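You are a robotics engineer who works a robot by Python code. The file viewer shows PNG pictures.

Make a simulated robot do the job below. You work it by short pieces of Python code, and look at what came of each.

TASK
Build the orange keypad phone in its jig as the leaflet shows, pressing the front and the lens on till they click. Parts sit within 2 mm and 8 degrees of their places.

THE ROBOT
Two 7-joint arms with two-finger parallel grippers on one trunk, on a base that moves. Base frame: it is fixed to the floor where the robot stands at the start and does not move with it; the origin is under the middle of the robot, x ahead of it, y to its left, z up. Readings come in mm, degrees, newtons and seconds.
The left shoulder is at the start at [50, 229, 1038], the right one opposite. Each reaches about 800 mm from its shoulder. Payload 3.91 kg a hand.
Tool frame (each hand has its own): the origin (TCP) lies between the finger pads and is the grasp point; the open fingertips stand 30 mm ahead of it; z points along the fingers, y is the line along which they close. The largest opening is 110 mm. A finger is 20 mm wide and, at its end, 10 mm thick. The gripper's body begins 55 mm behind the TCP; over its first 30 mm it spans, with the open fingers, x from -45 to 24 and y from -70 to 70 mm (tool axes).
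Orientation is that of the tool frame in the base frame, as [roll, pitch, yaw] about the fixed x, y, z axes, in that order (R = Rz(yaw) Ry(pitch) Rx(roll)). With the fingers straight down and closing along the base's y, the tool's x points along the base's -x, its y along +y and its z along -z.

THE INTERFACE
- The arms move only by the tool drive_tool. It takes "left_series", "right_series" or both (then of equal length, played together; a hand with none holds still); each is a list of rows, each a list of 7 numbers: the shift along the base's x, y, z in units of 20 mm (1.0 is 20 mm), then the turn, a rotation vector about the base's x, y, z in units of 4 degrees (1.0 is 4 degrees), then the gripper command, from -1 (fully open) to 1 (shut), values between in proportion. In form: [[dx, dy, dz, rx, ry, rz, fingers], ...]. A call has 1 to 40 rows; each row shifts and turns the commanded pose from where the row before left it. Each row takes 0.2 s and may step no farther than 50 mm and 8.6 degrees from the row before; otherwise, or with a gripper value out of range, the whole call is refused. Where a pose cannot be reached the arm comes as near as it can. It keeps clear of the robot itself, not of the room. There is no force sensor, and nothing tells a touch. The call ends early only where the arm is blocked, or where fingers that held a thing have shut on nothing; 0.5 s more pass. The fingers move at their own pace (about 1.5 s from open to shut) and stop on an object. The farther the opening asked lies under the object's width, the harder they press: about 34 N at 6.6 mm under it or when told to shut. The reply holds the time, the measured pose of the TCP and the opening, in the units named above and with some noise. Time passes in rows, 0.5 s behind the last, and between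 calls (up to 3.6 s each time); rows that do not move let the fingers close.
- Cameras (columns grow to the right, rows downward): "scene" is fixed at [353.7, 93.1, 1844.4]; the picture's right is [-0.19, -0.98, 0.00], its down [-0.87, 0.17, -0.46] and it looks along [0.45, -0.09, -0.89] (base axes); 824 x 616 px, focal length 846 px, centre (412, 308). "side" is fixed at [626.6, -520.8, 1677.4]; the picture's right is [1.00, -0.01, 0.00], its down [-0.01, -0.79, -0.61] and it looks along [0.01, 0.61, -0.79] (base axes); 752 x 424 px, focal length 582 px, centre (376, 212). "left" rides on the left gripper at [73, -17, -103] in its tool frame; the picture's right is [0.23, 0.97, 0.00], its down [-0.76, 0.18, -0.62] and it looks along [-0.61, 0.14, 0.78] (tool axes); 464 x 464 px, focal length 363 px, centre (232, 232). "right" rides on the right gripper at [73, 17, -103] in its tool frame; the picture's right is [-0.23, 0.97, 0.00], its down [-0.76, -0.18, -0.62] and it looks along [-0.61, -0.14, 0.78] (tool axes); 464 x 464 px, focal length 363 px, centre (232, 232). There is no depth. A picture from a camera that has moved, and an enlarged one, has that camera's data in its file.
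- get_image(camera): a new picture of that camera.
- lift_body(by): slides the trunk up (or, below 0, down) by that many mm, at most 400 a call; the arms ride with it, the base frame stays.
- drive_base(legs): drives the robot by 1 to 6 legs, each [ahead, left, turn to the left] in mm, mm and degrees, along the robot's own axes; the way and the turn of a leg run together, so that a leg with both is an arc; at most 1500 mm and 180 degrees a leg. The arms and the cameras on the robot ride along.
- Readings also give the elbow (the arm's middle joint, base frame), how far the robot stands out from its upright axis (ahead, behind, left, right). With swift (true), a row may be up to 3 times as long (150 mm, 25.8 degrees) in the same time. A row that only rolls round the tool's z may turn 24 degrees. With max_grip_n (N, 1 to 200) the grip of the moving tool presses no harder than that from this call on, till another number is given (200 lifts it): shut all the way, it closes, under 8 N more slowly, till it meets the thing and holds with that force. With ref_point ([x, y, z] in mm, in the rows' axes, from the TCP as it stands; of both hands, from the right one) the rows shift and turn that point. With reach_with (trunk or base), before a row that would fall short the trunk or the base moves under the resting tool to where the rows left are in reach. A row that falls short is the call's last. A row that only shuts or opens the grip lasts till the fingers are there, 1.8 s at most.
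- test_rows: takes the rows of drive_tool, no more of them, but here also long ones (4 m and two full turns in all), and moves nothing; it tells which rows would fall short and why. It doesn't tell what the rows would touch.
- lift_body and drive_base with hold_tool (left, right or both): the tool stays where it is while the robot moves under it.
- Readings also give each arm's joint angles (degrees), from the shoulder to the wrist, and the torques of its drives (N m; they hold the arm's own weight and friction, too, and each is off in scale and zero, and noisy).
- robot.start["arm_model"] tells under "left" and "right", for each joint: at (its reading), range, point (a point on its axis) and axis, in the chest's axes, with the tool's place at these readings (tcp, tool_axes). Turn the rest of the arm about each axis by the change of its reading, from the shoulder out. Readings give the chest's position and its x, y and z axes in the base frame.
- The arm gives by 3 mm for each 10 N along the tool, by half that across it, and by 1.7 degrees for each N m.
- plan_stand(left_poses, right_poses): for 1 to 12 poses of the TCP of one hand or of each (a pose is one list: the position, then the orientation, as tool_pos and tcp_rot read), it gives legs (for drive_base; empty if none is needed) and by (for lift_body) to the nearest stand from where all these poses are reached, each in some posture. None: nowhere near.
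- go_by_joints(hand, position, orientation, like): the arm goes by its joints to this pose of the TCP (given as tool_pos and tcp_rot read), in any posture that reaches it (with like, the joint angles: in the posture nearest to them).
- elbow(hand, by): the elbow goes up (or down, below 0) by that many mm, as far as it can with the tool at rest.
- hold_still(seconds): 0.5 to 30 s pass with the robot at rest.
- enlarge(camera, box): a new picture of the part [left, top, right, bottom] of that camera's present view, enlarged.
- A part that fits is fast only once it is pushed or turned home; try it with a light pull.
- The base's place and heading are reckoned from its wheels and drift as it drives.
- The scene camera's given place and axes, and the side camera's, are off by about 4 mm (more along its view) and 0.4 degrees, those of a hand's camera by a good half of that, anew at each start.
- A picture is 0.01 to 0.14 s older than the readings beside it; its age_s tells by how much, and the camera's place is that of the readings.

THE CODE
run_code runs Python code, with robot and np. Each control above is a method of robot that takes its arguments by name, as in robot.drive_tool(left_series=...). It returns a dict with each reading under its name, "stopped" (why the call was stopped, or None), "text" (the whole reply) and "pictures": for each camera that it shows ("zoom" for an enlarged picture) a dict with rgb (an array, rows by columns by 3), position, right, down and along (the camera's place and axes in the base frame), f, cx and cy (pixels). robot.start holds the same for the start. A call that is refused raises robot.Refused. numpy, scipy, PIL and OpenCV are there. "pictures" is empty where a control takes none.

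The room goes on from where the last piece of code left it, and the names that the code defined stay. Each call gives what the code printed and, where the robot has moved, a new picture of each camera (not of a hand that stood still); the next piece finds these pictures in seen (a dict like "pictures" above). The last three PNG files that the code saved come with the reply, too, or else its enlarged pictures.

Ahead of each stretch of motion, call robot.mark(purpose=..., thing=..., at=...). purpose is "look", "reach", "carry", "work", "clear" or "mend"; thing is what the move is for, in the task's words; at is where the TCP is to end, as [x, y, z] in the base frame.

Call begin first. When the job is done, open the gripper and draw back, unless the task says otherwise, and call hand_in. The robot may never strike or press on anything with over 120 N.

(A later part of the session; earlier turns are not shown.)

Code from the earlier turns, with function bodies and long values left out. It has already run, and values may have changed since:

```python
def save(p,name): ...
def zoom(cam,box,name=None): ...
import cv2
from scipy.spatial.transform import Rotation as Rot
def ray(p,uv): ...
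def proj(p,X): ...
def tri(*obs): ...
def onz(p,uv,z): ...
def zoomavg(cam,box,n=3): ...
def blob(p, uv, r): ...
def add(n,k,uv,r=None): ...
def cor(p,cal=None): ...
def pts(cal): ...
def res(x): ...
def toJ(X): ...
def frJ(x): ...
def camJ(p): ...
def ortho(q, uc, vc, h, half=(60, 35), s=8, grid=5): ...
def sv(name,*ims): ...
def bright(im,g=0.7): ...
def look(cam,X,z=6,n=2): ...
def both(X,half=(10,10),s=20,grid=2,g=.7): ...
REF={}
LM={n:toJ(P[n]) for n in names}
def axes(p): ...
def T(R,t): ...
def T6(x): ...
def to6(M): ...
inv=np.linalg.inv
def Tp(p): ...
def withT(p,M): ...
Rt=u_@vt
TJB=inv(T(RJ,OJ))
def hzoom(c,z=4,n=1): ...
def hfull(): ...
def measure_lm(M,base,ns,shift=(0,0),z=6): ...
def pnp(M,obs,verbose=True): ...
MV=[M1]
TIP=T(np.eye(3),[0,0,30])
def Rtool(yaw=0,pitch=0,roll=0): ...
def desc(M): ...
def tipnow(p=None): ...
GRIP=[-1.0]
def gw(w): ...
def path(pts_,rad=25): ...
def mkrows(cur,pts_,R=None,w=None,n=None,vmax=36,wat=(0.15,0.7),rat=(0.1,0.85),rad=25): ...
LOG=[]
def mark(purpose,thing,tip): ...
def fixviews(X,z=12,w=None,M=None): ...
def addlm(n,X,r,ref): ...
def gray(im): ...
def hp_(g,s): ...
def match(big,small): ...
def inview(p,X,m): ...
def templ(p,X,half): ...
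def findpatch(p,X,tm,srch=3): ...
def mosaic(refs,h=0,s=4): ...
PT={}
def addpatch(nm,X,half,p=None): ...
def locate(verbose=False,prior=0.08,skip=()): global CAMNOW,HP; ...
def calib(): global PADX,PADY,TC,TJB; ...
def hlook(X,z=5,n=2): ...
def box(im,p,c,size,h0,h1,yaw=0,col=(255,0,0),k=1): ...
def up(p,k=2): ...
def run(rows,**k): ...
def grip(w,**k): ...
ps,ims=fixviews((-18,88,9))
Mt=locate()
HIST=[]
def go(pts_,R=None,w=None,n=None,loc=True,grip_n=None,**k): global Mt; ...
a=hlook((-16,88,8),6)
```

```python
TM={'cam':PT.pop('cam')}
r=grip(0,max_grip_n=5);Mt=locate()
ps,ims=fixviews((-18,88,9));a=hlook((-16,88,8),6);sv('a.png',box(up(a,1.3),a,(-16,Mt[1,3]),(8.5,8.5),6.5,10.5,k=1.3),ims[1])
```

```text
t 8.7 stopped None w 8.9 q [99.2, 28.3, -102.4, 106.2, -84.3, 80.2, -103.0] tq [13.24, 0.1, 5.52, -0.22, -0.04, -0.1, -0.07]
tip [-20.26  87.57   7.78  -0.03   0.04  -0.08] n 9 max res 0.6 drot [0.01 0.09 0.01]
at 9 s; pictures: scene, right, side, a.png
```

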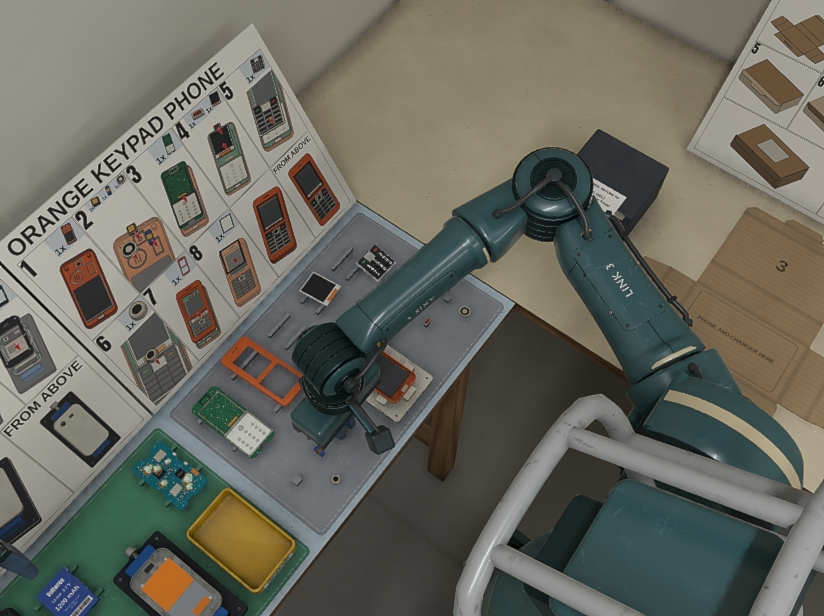

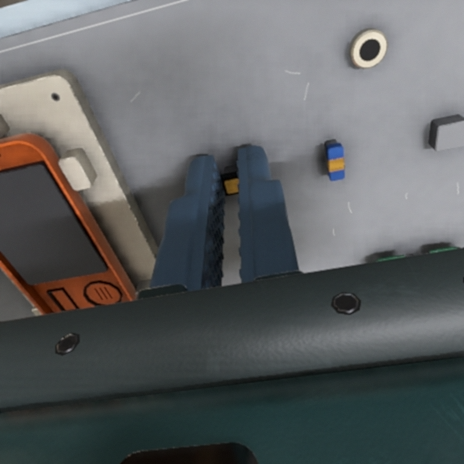

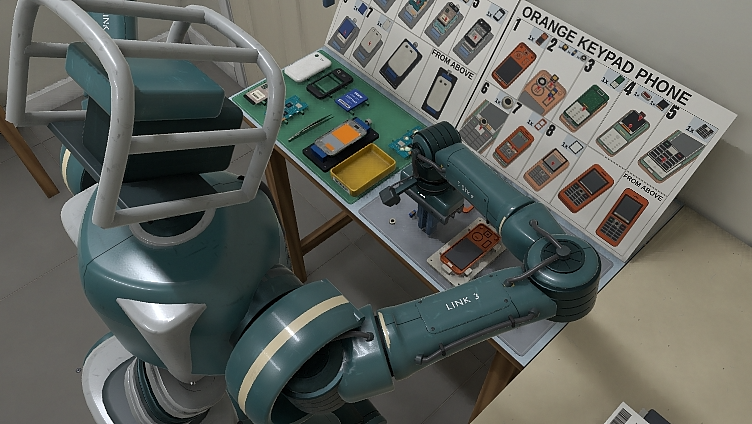

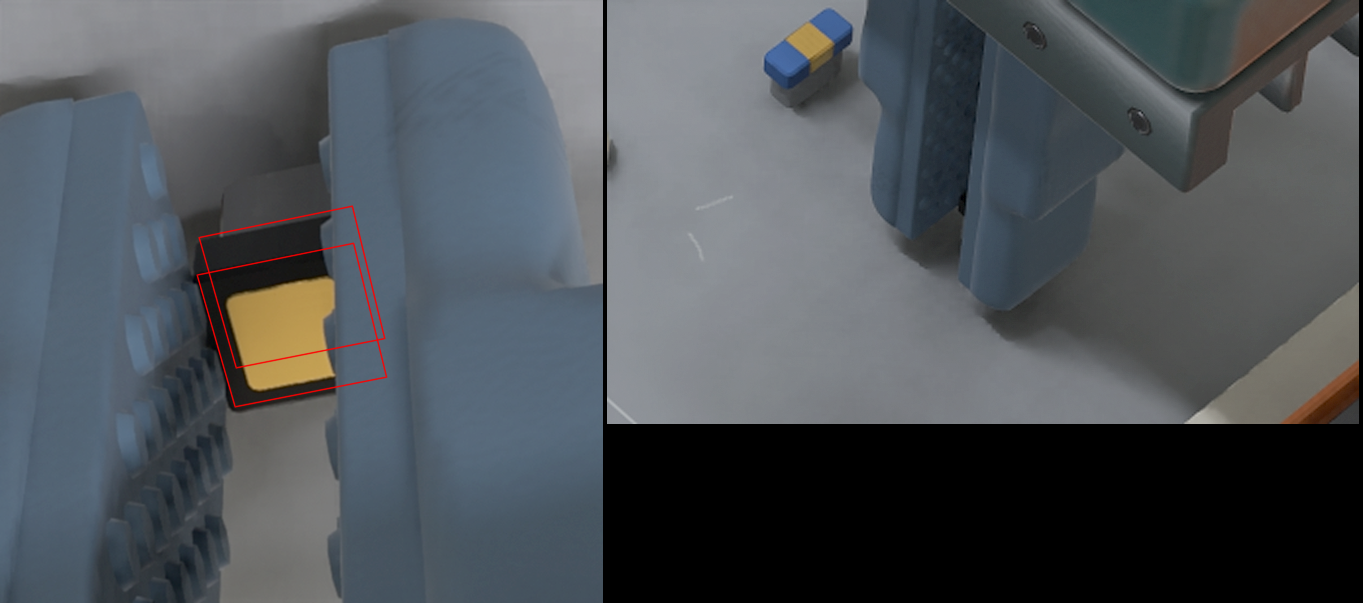

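```python
CMD=Mt.copy()
def go(pts_,R=None,w=None,n=None,settle=4,grip_n=None,pre=[],loc=True,**k):
    # CMD: where the fingertips come to rest under the commands given so far
    global Mt,CMD
    g0=GRIP[0]
    if pre:GRIP[0]=pre[-1][6]
    rows=pre+mkrows(CMD,pts_,R,w,n,**k);GRIP[0]=g0
    rows+=[[0]*6+[rows[-1][6]]]*settle
    r=run(rows,**({'max_grip_n':grip_n} if grip_n else {}))
    CMD=T(CMD[:3,:3] if R is None else R,pts_[-1])
    if loc:Mt=locate();print('   rows',len(rows),'err',desc(Mt)-desc(CMD))
    return r
mark('carry','camera module',(42.7,0,19.3))
c=CMD[:3,3]
r=go([(c[0],c[1],45),(42.65,0.1,45),(42.65,0.1,19.6)],Rtool(),rad=20)
ps,ims=fixviews((45,0,17));a=hlook((47,0,17),6);sv('a.png',up(a,1.5),ims[1]);sv('b.png',ims[0])
```

```text
t 11.8 stopped None w 8.9 q [99.4, 38.1, -102.1, 96.8, -83.3, 83.0, -122.0] tq [14.55, -0.54, 5.64, -0.26, -0.03, -0.15, -0.08]
tip [42.94 -0.53 20.46 -0.04  0.01 -0.08] n 4 max res 0.5 drot [ 0.08  0.04 -0.02] 
   rows 15 err [ 0.29 -0.63  0.86 -0.04  0.01 -0.08]
at 12 s; pictures: scene, right, side, a.png, b.png
```

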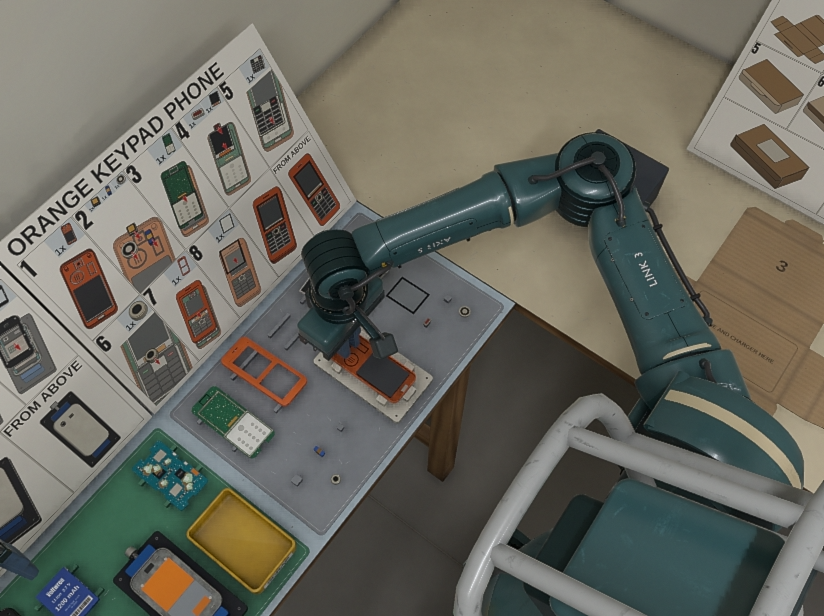

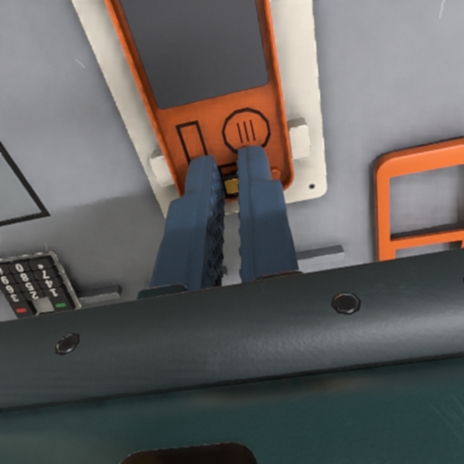

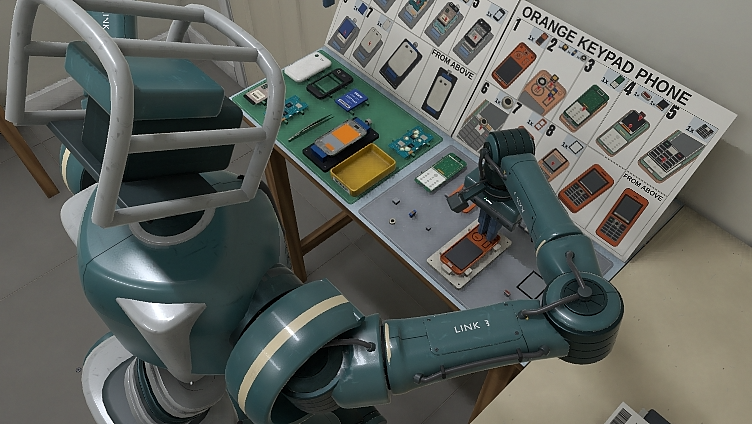

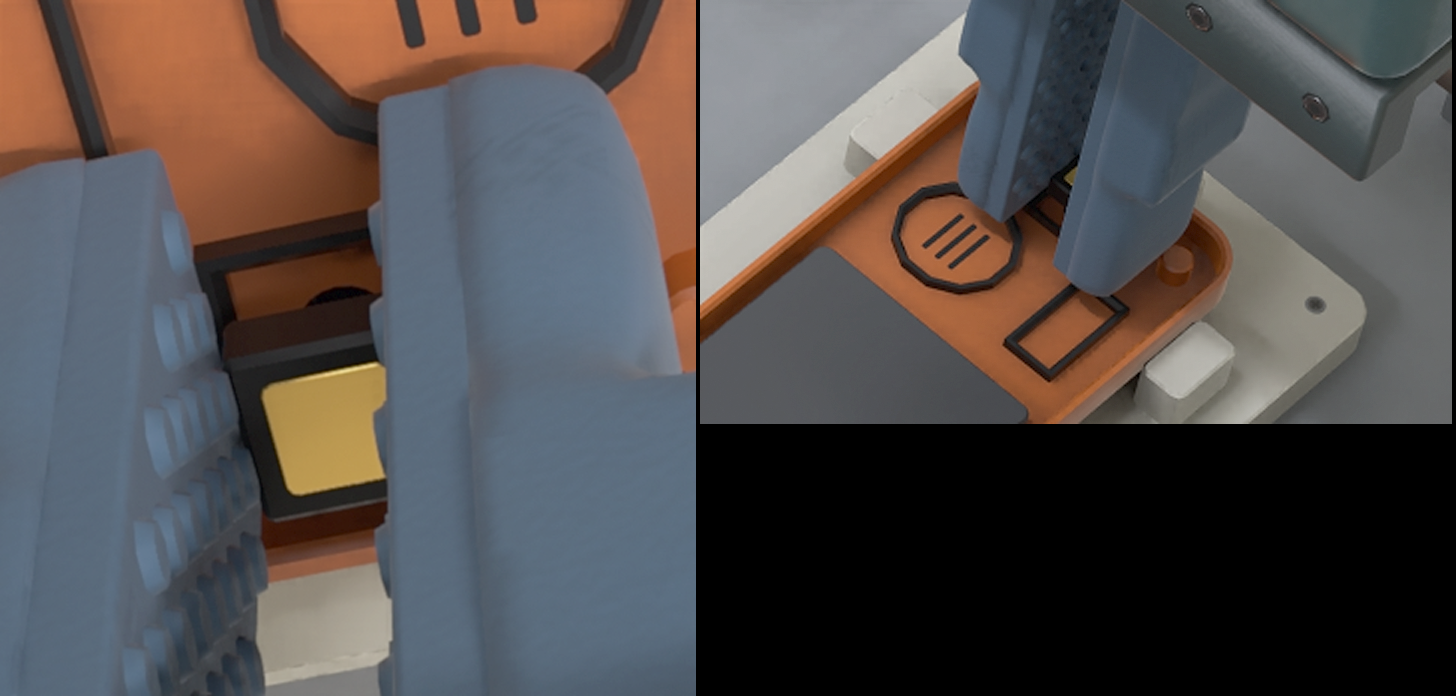

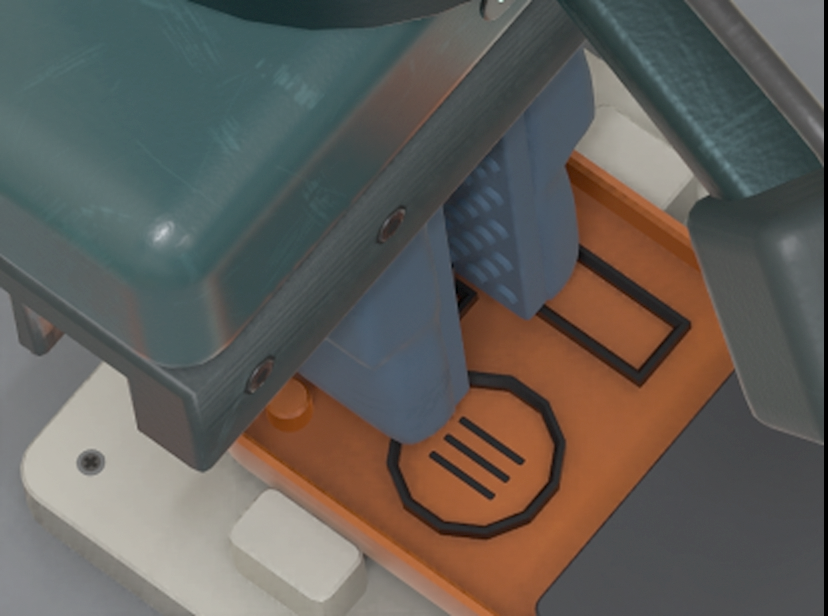

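```python
h=Mt[2,3]+2.85
sv('a.png',bright(ortho(a,47,0,h,(7,7),40,1)),bright(ortho(ps[1],47,0,h,(7,7),40,1)),bright(ortho(REF['cam'][1],-16,87.94,10.65,(7,7),40,1)))
am=robot.start['arm_model']['right']
def fk(q):
    M=np.eye(4)
    for i in range(7):
        ax=np.array(am['axis'][i]);ax=ax/np.linalg.norm(ax);pt=np.array(am['point'][i]);R=Rot.from_rotvec(ax*np.radians(q[i]-am['at'][i])).as_matrix();M=M@T(R,pt-R@pt)
    return M@T(Rt,am['tcp'])@TIP
for r_,m in zip(LOG,[(-19.4,87.4,17.73),(-19.11,88.98,9.82),(-19.75,88.18,8.65),(-20.26,87.57,7.78),Mt[:3,3]]):
    print(Rot.from_euler('z',0.35,degrees=True).apply(fk(r_['right_joint angles'])[:3,3])-m)
print(HP['age_s'])
```

```text
[ 438.41 -161.24 -235.95]
[ 438.57 -161.   -237.16]
[ 437.83 -161.54 -236.69]
[ 437.94 -160.93 -236.46]
[ 437.88 -160.76 -237.27]
0.137
at 12 s; pictures: a.png
```

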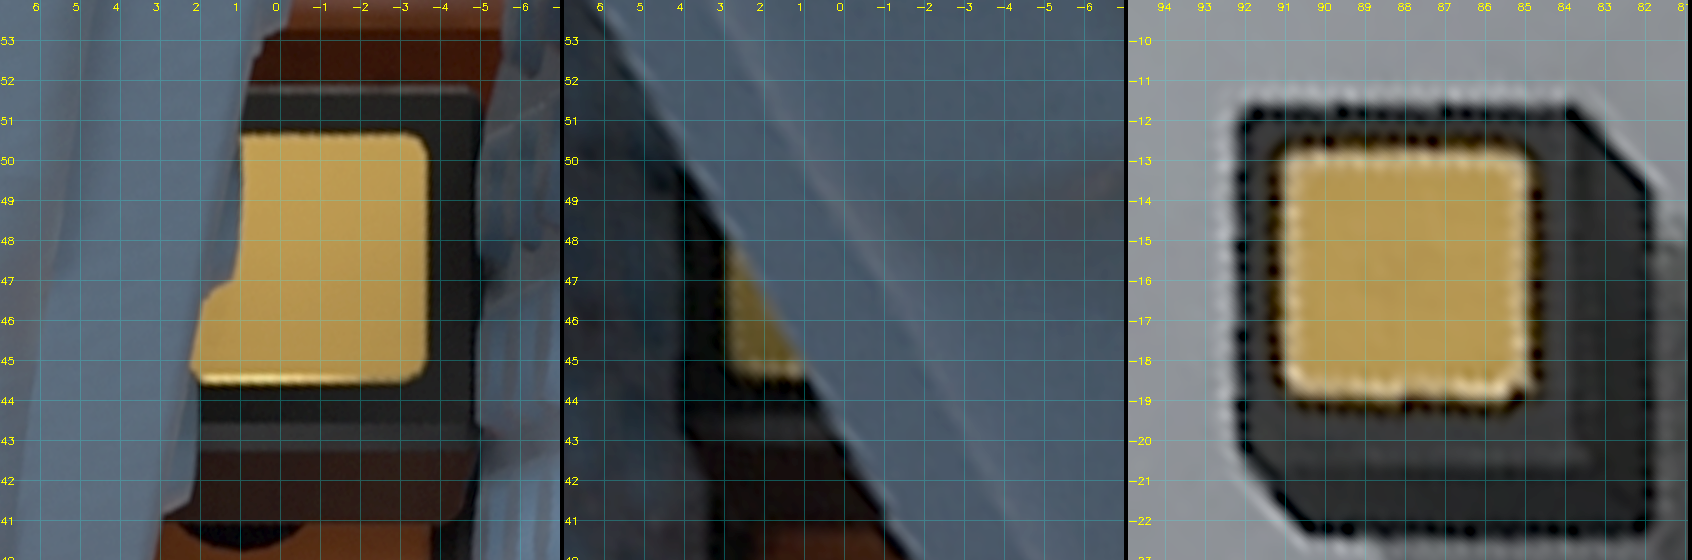

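```python
CMD=Mt.copy()
r=go([Mt[:3,3]+(-0.33,0.5,-1.3)],n=2,settle=3)
ps,ims=fixviews((45,0,17));a=hlook((47,0,17),6);h=Mt[2,3]+3.2
sv('a.png',bright(ortho(a,47,0,h,(7,7),40,1)),bright(ortho(ps[1],47,0,h,(7,7),40,1)))
```

```text
t 12.9 stopped None w 8.9 q [99.3, 37.9, -102.1, 96.9, -83.5, 82.9, -121.7] tq [12.65, -0.4, 4.98, 0.14, 0.04, -0.2, -0.08]
tip [42.46  1.04 19.61  0.08 -0.12 -0.06] n 4 max res 2.3 drot [-0.03  0.14 -0.15] 
   rows 5 err [-0.14  1.06  0.46  0.11 -0.12  0.02]
at 13 s; pictures: scene, side, a.png
```

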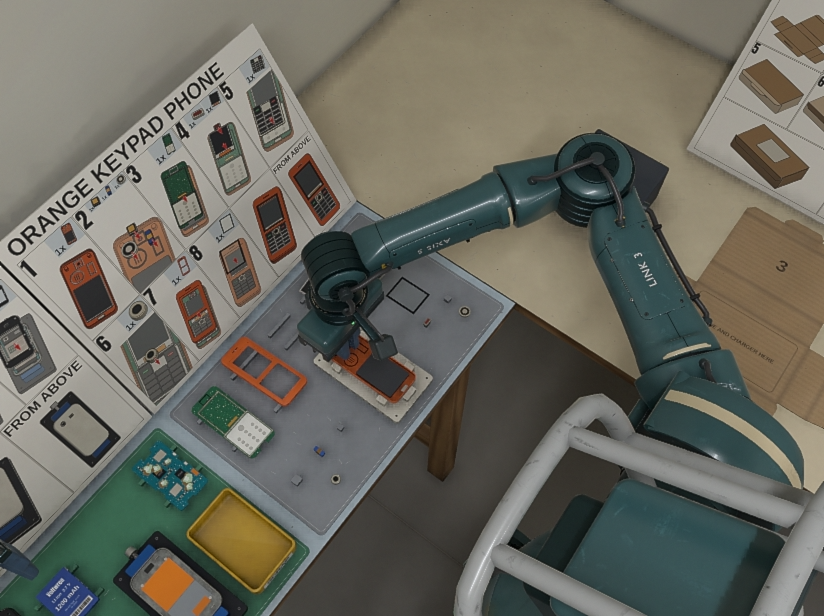

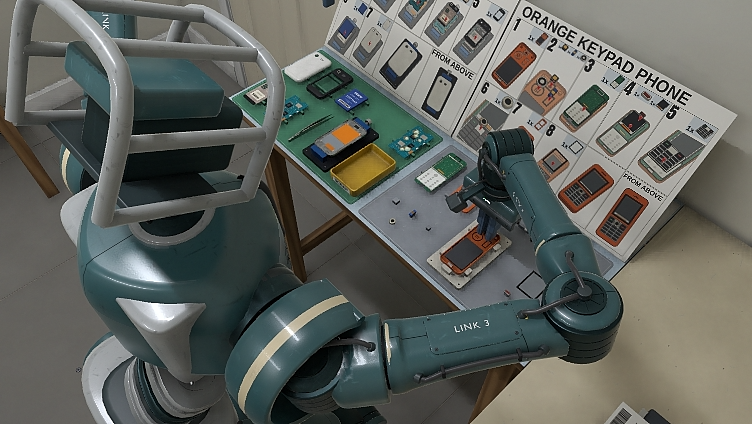

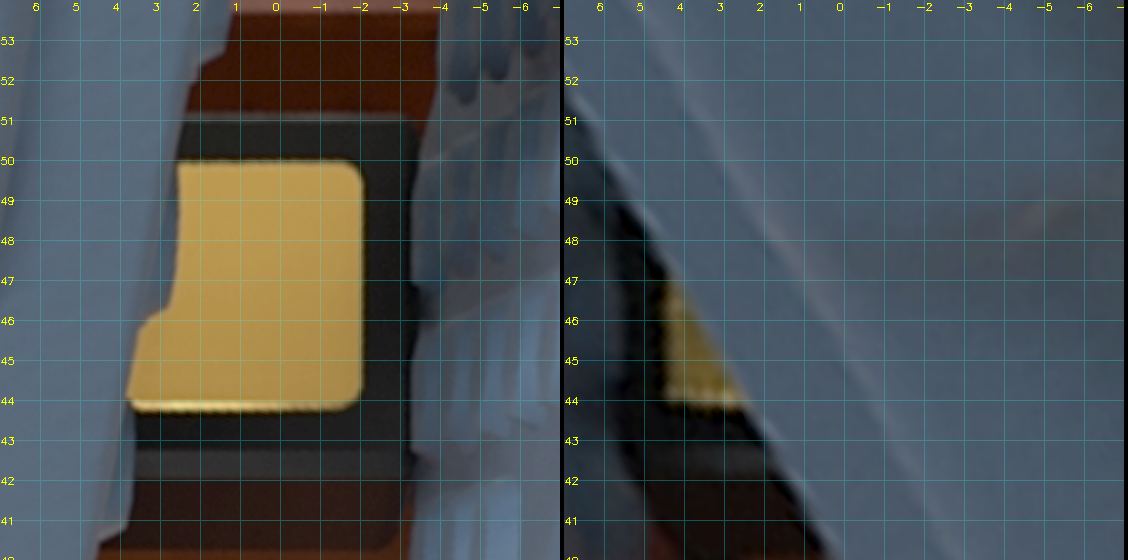

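```python
Mt=locate(True)
print(Rot.from_euler('z',0.35,degrees=True).apply(fk(LOG[-1]['right_joint angles'])[:3,3])-Mt[:3,3])
for r_ in LOG[-3:]:print(r_['right_tool_pos'],r_['right_tcp_rot'],r_['chest position'],r_['trunk travel left (down, up)'],r_['left_joint torques'])
ps,ims=fixviews((45,0,17),w=8.9,M=Mt)
for p,im in zip(ps,ims):
    for sy in(-1,1):box(im,p,(Mt[0,3],Mt[1,3]+sy*9.4),(20,10),Mt[2,3],Mt[2,3],col=(255,255,0))
sv('a.png',*ims)
a=hlook((45,0,19),3);im=up(a,2)
for sy in(-1,1):box(im,a,(Mt[0,3],Mt[1,3]+sy*9.4),(20,10),Mt[2,3],Mt[2,3],col=(255,255,0),k=2)
sv('b.png',im)
```

```text
tip [42.47  1.04 19.61  0.07 -0.12 -0.06] n 4 max res 2.3 drot [-0.03  0.14 -0.15] {'m9': 0.4, 'm17': 0.3, 'scr_tl': 0.5, 'grille': 2.3}
[ 438.1  -160.76 -237.28]
[732.2, 108.5, 838.7] [-179.9, 0.1, -138.2] [372.0, -117.4, 1036.8] [-258.0, 245.0] [11.69, 4.99, 4.46, -3.47, 0.01, -0.03, 0.01]
[837.4, 83.4, 851.5] [-179.9, 0.1, -138.2] [371.0, -116.8, 1037.9] [-258.0, 245.0] [11.63, 5.01, 4.33, -3.65, -0.03, -0.07, -0.01]
[837.4, 84.9, 850.5] [-180.0, 0.1, -138.2] [370.9, -116.9, 1037.9] [-258.0, 245.0] [11.68, 5.05, 4.56, -3.28, -0.04, -0.04, -0.05]
at 13 s; pictures: a.png, b.png
```

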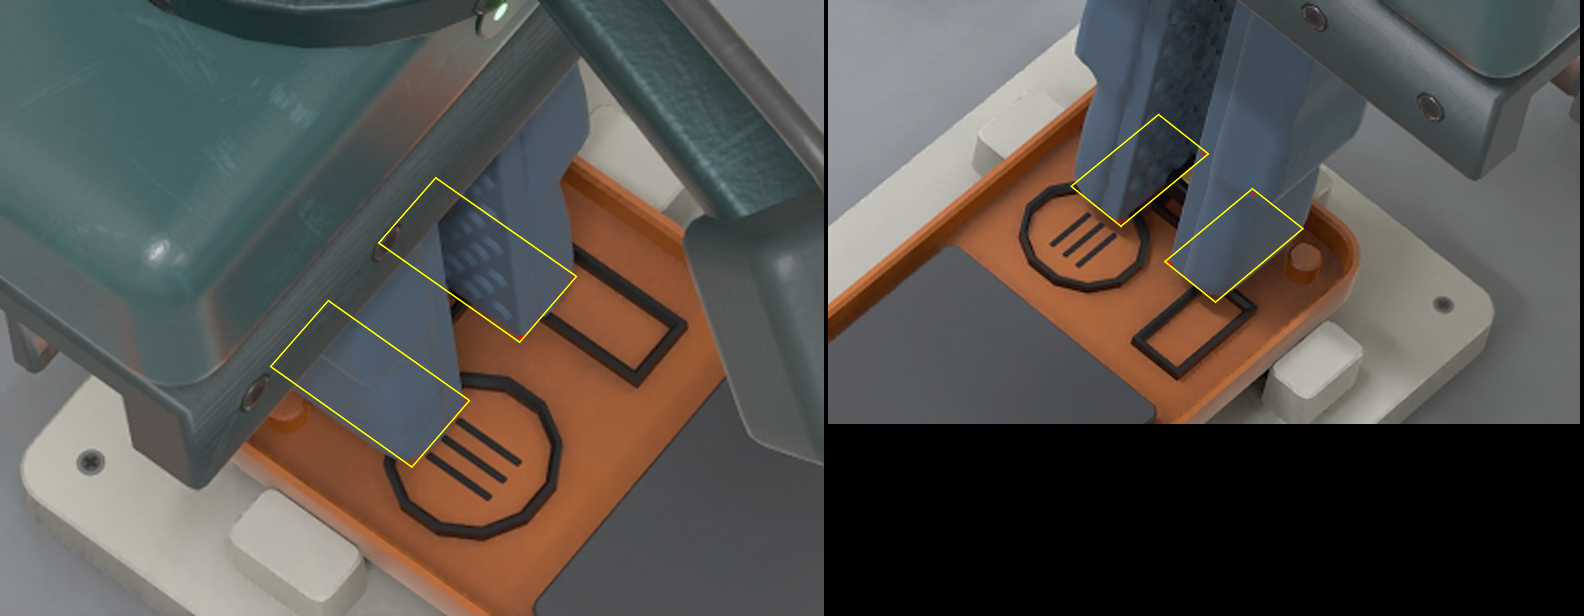

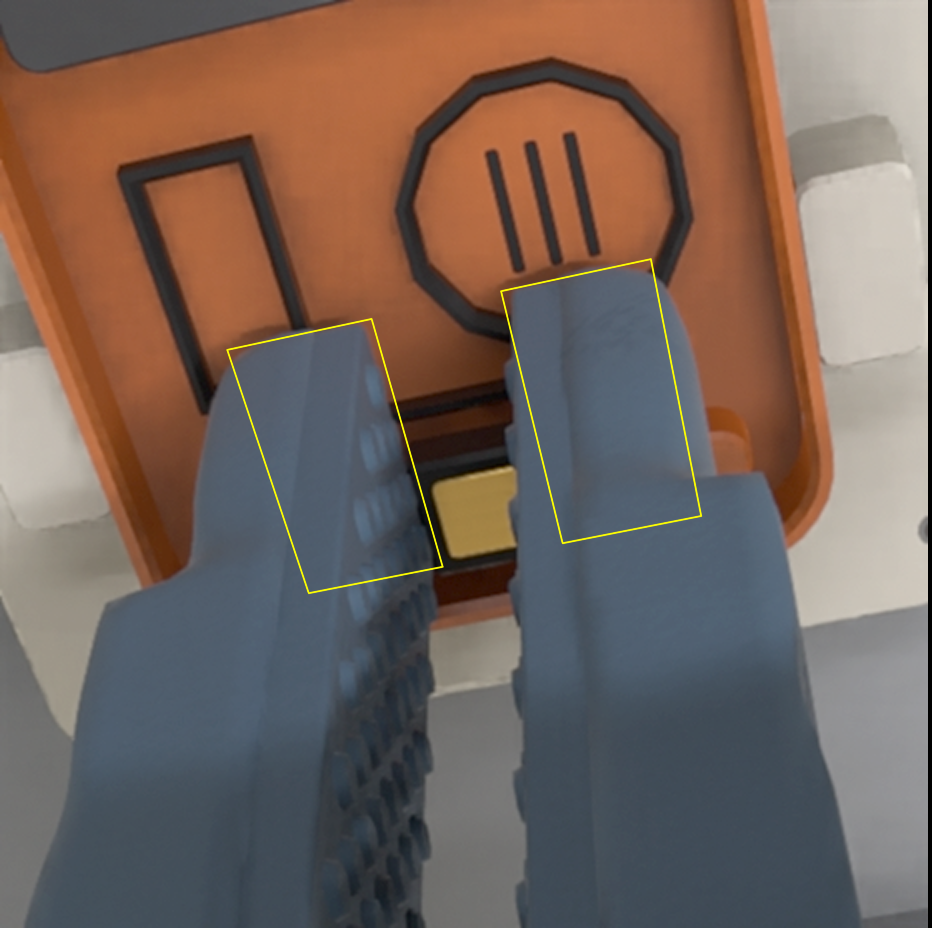

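```python
addpatch('usb',(-52.6,0,17.5),(3,6));TM['usb']=PT.pop('usb');TM['grille']=PT.pop('grille');TM['camhole']=PT.pop('camhole')
for nm,X in dict(batL=(12,21,19),batR=(12,-21,19),batBL=(-46,21,19),batBR=(-46,-21,19)).items():
    addpatch(nm,X,(4,4));TM[nm]=PT.pop(nm)
for nm,X in dict(blkL=(38,29.4,16),blkR=(38,-29.4,16)).items():pass
def shell():
    p=camJ(look('scene',(0,0,15)))
    for n in ['grille','batL','batR','batBL','batBR','usb']:
        uv,c=findpatch(p,LM[n],TM[n],1.5)
        if c>.85:print('  ',n,(onz(p,uv,LM[n][2])-LM[n])[:2],round(c,2),end='')
    print()
shell()
for nm,X,hf in [('fr_c1',(67.2,106.1,10.2),(3,3)),('lens_tl',(57.2,-100.7,1),(4,4)),('lens_bl',(8.2,-101,1),(4,4))][1:]:addpatch(nm,X,hf)
r=go([CMD[:3,3]+(0.0,-0.2,0.9)],n=2,settle=3);shell()
```

```text
grille [0.17 0.32] 0.99   batL [0.15 0.32] 0.96   batBL [0.17 0.13] 0.99   batBR [0.21 0.1 ] 0.99   usb [0.22 0.18] 0.97
t 14.0 stopped None w 8.9 q [99.3, 38.0, -102.1, 96.9, -83.5, 82.8, -121.7] tq [12.76, -0.22, 4.71, 0.0, 0.03, -0.12, -0.08]
tip [42.48  1.09 19.61  0.06 -0.06 -0.09] n 3 max res 0.2 drot [ 0.02  0.09 -0.16] 
   rows 5 err [-0.13  1.32 -0.45  0.1  -0.07 -0.  ]
   grille [0.17 0.32] 0.99   batL [0.15 0.32] 0.96   batBL [0.17 0.13] 0.99   batBR [0.21 0.1 ] 0.99   usb [0.22 0.19] 0.97
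at 14 s; pictures: scene, side, 372_zoom.png, 373_zoom.png, 374_zoom.png
```

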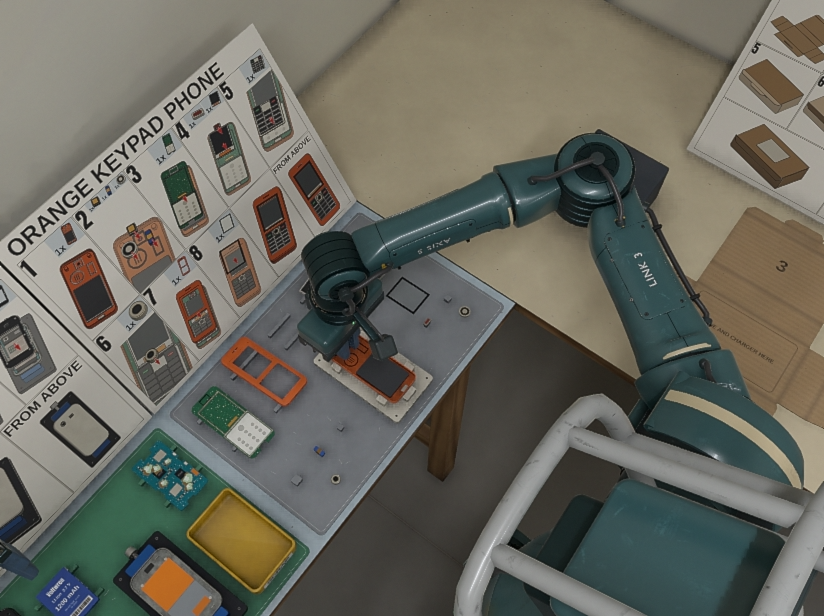

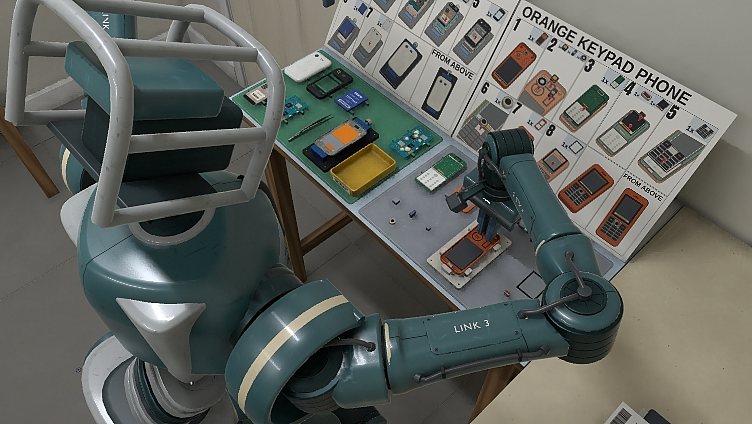

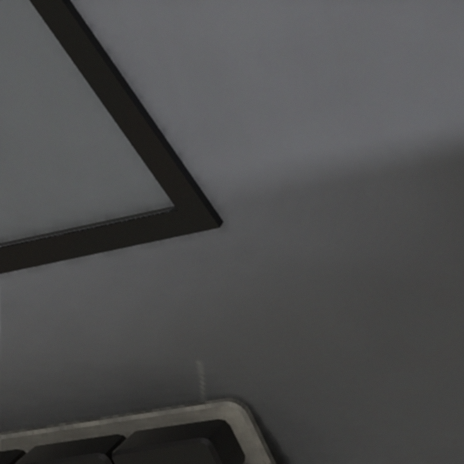

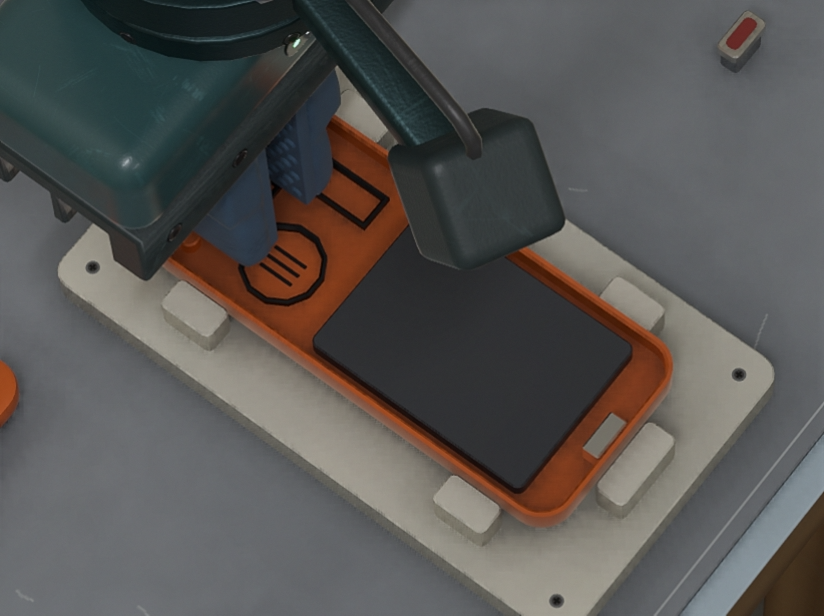

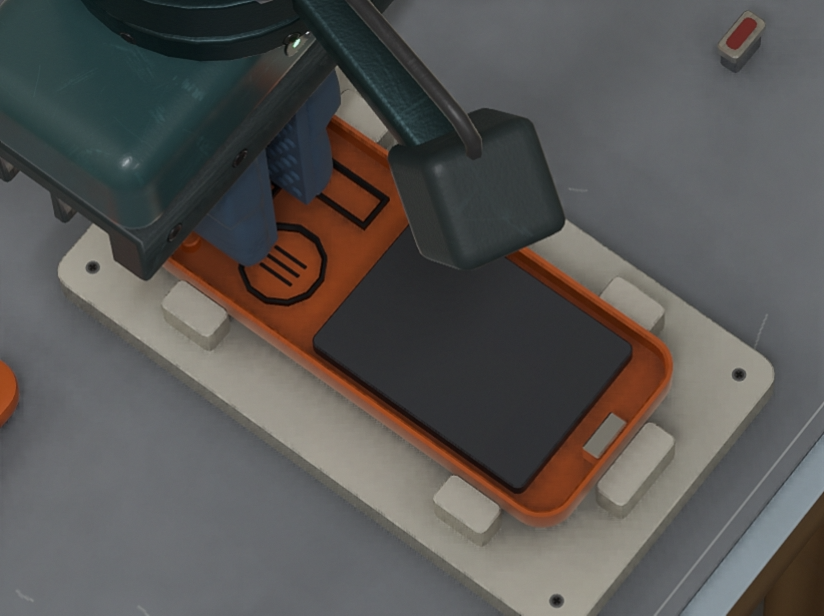

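```python
r=go([CMD[:3,3]+(0.5,-0.1,0.9)],n=2,settle=5);shell()
sv('a.png',bright(ortho(hlook((47,0,17),6),47,0,Mt[2,3]+3.2,(7,7),30,1)))
```

```text
t 15.5 stopped None w 8.9 q [99.3, 38.0, -102.1, 96.7, -83.4, 83.0, -121.9] tq [14.0, -1.04, 5.95, -0.01, -0.07, -0.14, -0.09]
tip [43.21  0.19 19.58 -0.1   0.1  -0.12] n 3 max res 0.4 drot [ 0.02  0.1  -0.  ] 
   rows 7 err [ 0.1   0.51 -1.37 -0.06  0.09 -0.04]
   grille [ 0.25 -0.03] 0.99   batL [0.3  0.06] 0.97   batBL [0.28 0.16] 0.99   batBR [0.18 0.14] 0.99   usb [0.25 0.24] 0.98
at 16 s; pictures: scene, side, a.png
```

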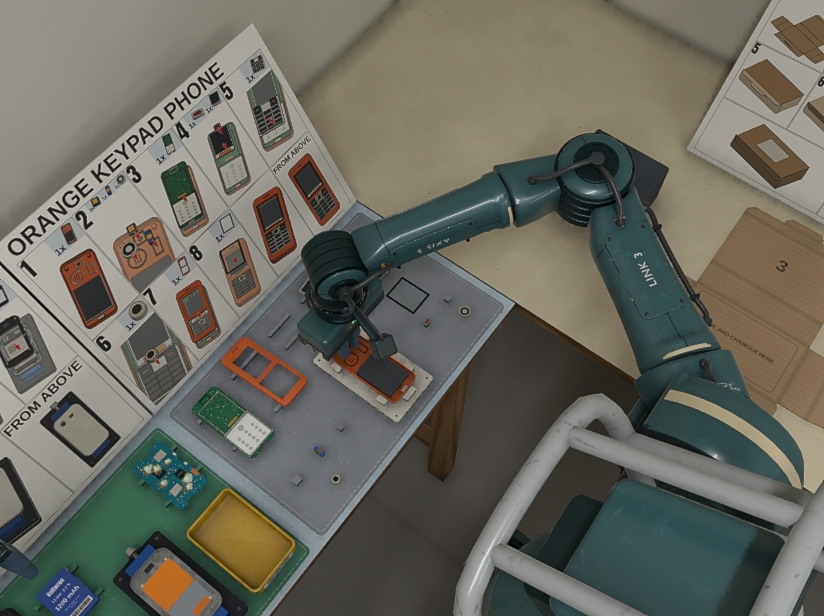

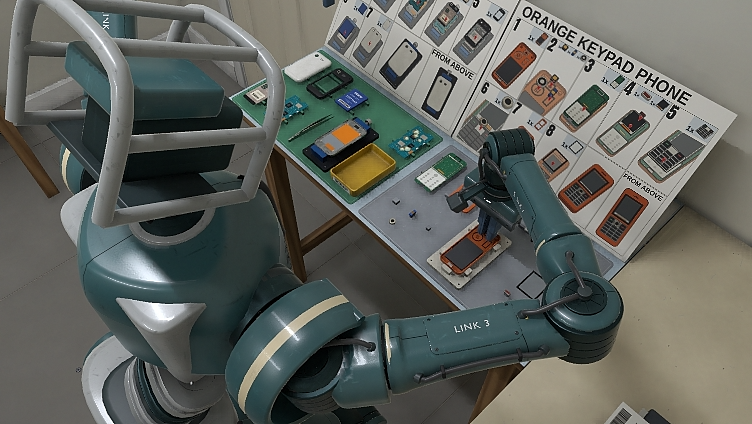

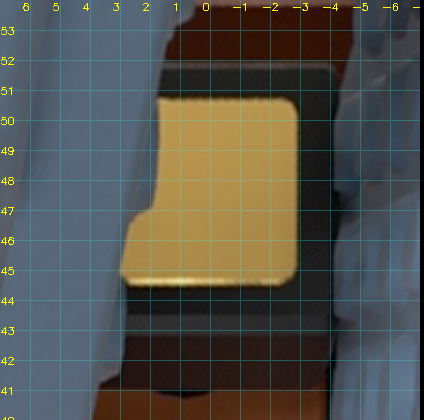

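```python
def pc(a,b):
    a=gray(a);b=gray(b);w=np.eye(2,3,dtype='f4')
    _,w=cv2.findTransformECC(a,b,w,cv2.MOTION_TRANSLATION,(3,100,1e-6),None,3);return w[:,2]
for r_ in LOG:
    pp=r_['pictures'];print(r_['t'],list(pp),(TJB@np.r_[r_['right_tool_pos'],1])[:3]-[0,0,30],r_['right_tcp_rot'],r_['chest position'],
      pc(LOG[0]['pictures']['side']['rgb'][20:300,40:220],pp['side']['rgb'][20:300,40:220]) if 'side' in pp else '',r_['right_elbow'])
print(LOG[-2]['text'])
```

```text
6.1 [] [-19.36  86.19  18.1 ] [-180.0, 0.0, -138.2] [372.0, -117.4, 1036.8]  [856.3, -164.2, 1083.7]
7.0 [] [-18.31  89.14   8.9 ] [-179.9, 0.0, -138.2] [372.0, -117.4, 1036.8]  [855.8, -160.1, 1078.3]
7.7 [] [-19.23  87.82   7.4 ] [-179.9, 0.1, -138.2] [372.0, -117.4, 1036.8]  [858.5, -161.8, 1077.6]
8.7 [] [-19.3   87.75   7.3 ] [-179.9, 0.1, -138.2] [372.0, -117.4, 1036.8]  [858.5, -161.8, 1077.6]
11.8 [] [42.14 -1.26 20.1 ] [-179.9, 0.1, -138.2] [371.0, -116.8, 1037.9]  [869.2, -211.3, 1075.0]
12.9 [] [43.14 -0.15 19.1 ] [-180.0, 0.1, -138.2] [370.9, -116.9, 1037.9]  [869.3, -211.7, 1076.6]
14.0 [] [43.14 -0.15 19.1 ] [-180.0, 0.1, -138.1] [370.9, -116.8, 1037.9]  [869.3, -211.7, 1076.6]
15.5 [] [44.24 -0.87 20.4 ] [-179.9, 0.0, -138.1] [371.0, -116.8, 1037.9]  [869.3, -211.7, 1076.6]
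t: 14.0
left_tool_pos: [516.0, 437.4, 1118.3]
left_tcp_rot: [-180.0, -0.1, -137.7]
left_width: 110.2
left_joint angles: [-32.9, 142.9, 44.4, 72.8, 131.2, -99.6, 21.1]
left_joint torques: [11.73, 4.96, 4.34, -3.57, -0.01, -0.01, -0.02]
left_elbow: [248.8, 317.9, 1244.4]
right_tool_pos: [837.4, 84.9, 850.5]
right_tcp_rot: [-180.0, 0.1, -138.1]
right_width: 8.9
right_joint angles: [99.3, 38.0, -102.1, 96.9, -83.5, 82.8, -121.7]
right_joint torques: [12.76, -0.22, 4.71, 0.0, 0.03, -0.12, -0.08]
right_elbow: [869.3, -211.7, 1076.6]
right joints allow a turn about the tool's z of: [300.0, -50.0]
trunk travel left (down, up): [-258.0, 245.0]
robot x, y, heading: [371.8, -116.4, 42.3]
stands out: [526.0, 295.0, 477.0, 471.0]
chest position: [370.9, -116.8, 1037.9]
chest axes: [[0.7399, 0.6727, 0.0002], [-0.6727, 0.7399, 0.0], [-0.0002, -0.0001, 1.0]]
at 16 s; pictures: none, as the robot has not moved
```

```python
def body():return zoom('side',[100,280,225,350])['rgb']
B0=body()
r=go([CMD[:3,3]+(-0.5,0,0.9)],n=2,settle=4);shell();print('body',pc(B0,body()))
sv('a.png',bright(ortho(hlook((47,0,17),6),47,0,Mt[2,3]+3.2,(7,7),30,1)))
```

```text
t 16.8 stopped None w 8.9 q [99.4, 38.0, -102.0, 96.8, -83.3, 83.1, -121.9] tq [13.98, -0.17, 5.54, -0.31, -0.05, -0.07, -0.1]
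tip [42.91  0.48 20.98 -0.03  0.05 -0.09] n 3 max res 0.6 drot [-0.01  0.06 -0.06] 
   rows 6 err [ 0.3   0.81 -0.88  0.01  0.04 -0.  ]
   grille [ 0.27 -0.04] 0.99   batL [0.32 0.05] 0.96   batBL [0.3  0.15] 0.99   batBR [0.19 0.11] 0.99   usb [0.27 0.26] 0.98
body [ 0.01 -0.07]
at 17 s; pictures: scene, side, a.png
```

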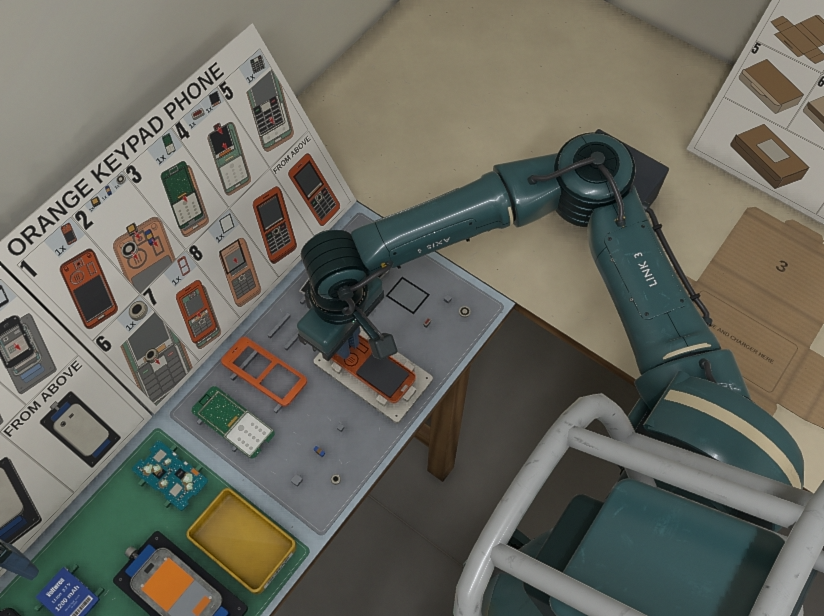

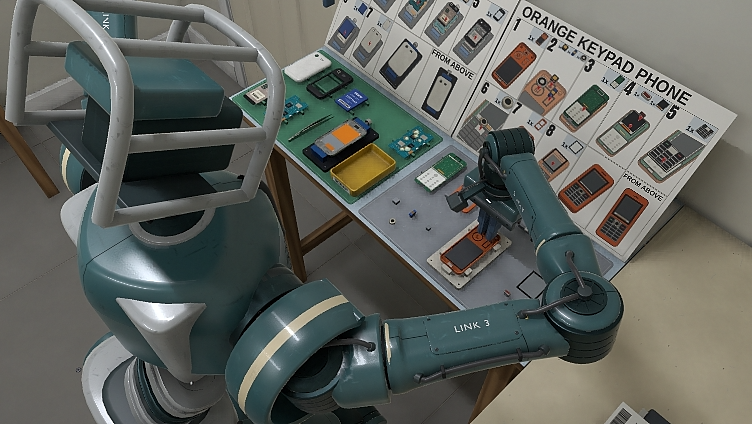

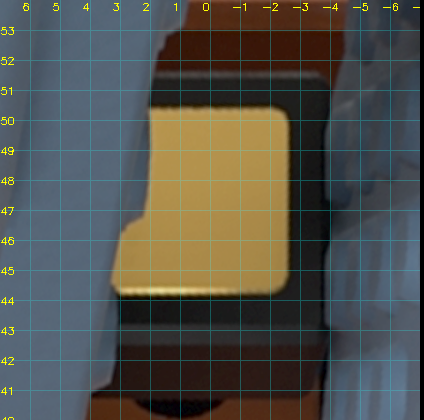

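```python
r=go([CMD[:3,3]+(0,-0.6,-1.0)],n=2,settle=4);shell()
```

```text
t 18.1 stopped None w 8.9 q [99.3, 38.0, -102.1, 96.8, -83.4, 83.0, -121.8] tq [14.08, -0.6, 5.61, -0.13, -0.03, -0.1, -0.08]
tip [42.81  0.39 19.96  0.02  0.   -0.08] n 3 max res 0.4 drot [ 0.04  0.14 -0.01] 
   rows 6 err [ 0.2   1.32 -0.9   0.06 -0.    0.  ]
   grille [ 0.27 -0.04] 0.99   batL [0.32 0.05] 0.96   batBL [0.3  0.15] 0.99   batBR [0.19 0.11] 0.99   usb [0.27 0.24] 0.98
at 18 s; pictures: scene, side, 411_zoom.png, 412_zoom.png, 413_zoom.png
```

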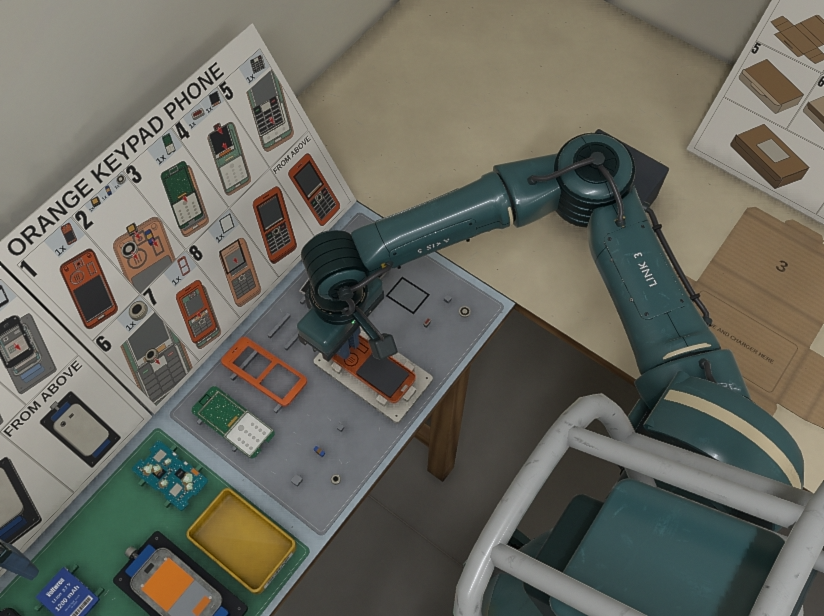

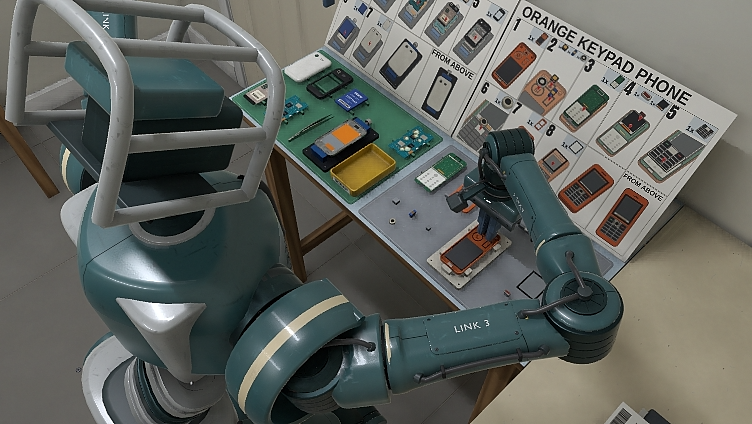

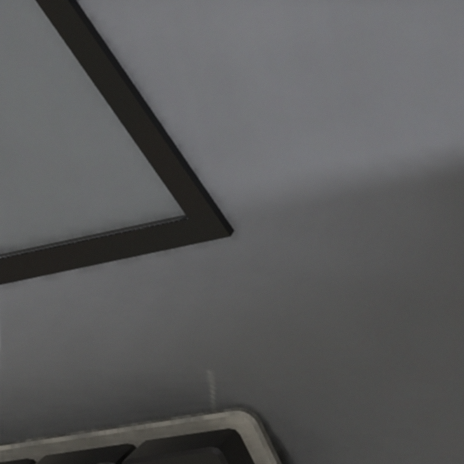

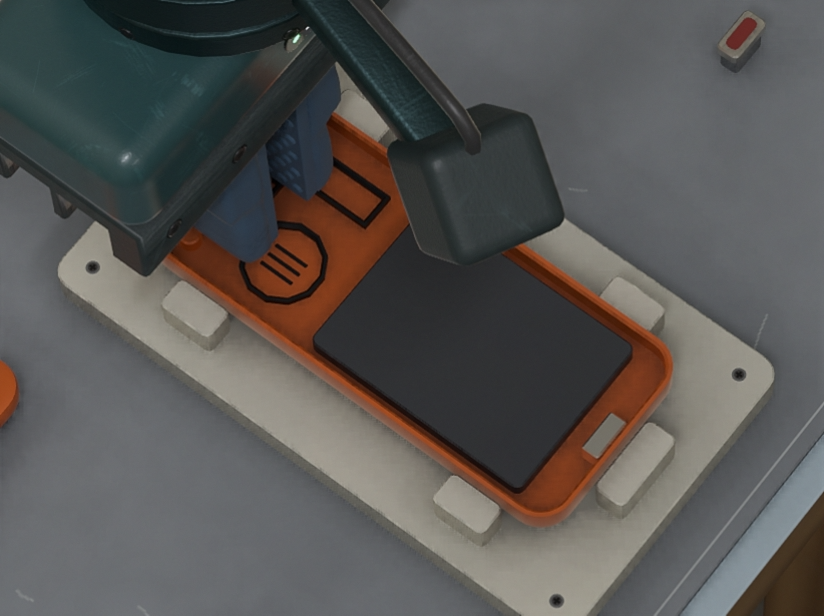

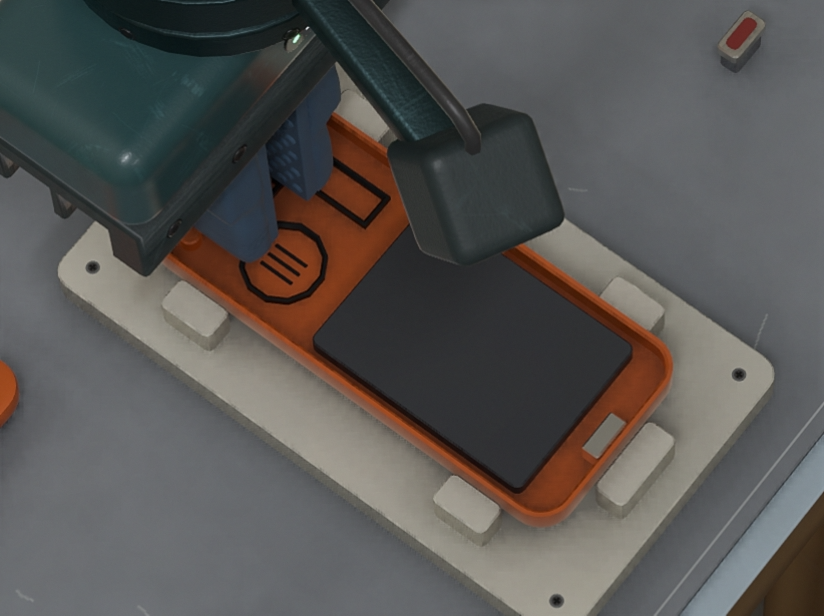

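```python
r=go([CMD[:3,3]+(0.05,-0.55,0)],n=1,settle=3);shell()
```

```text
t 19.0 stopped None w 8.9 q [99.3, 38.2, -102.1, 96.9, -83.4, 83.0, -122.0] tq [14.13, -0.07, 5.59, -0.27, -0.04, -0.08, -0.09]
tip [42.65 -0.9  19.96 -0.05  0.06 -0.07] n 3 max res 0.5 drot [-0.01  0.04  0.01] 
   rows 4 err [-0.01  0.57 -0.89 -0.01  0.06  0.01]
   grille [ 0.27 -0.04] 0.99   batL [0.31 0.04] 0.96   batBL [0.3  0.15] 0.99   batBR [0.19 0.11] 0.99   usb [0.27 0.25] 0.98
at 19 s; pictures: scene, side, 422_zoom.png, 423_zoom.png, 424_zoom.png
```

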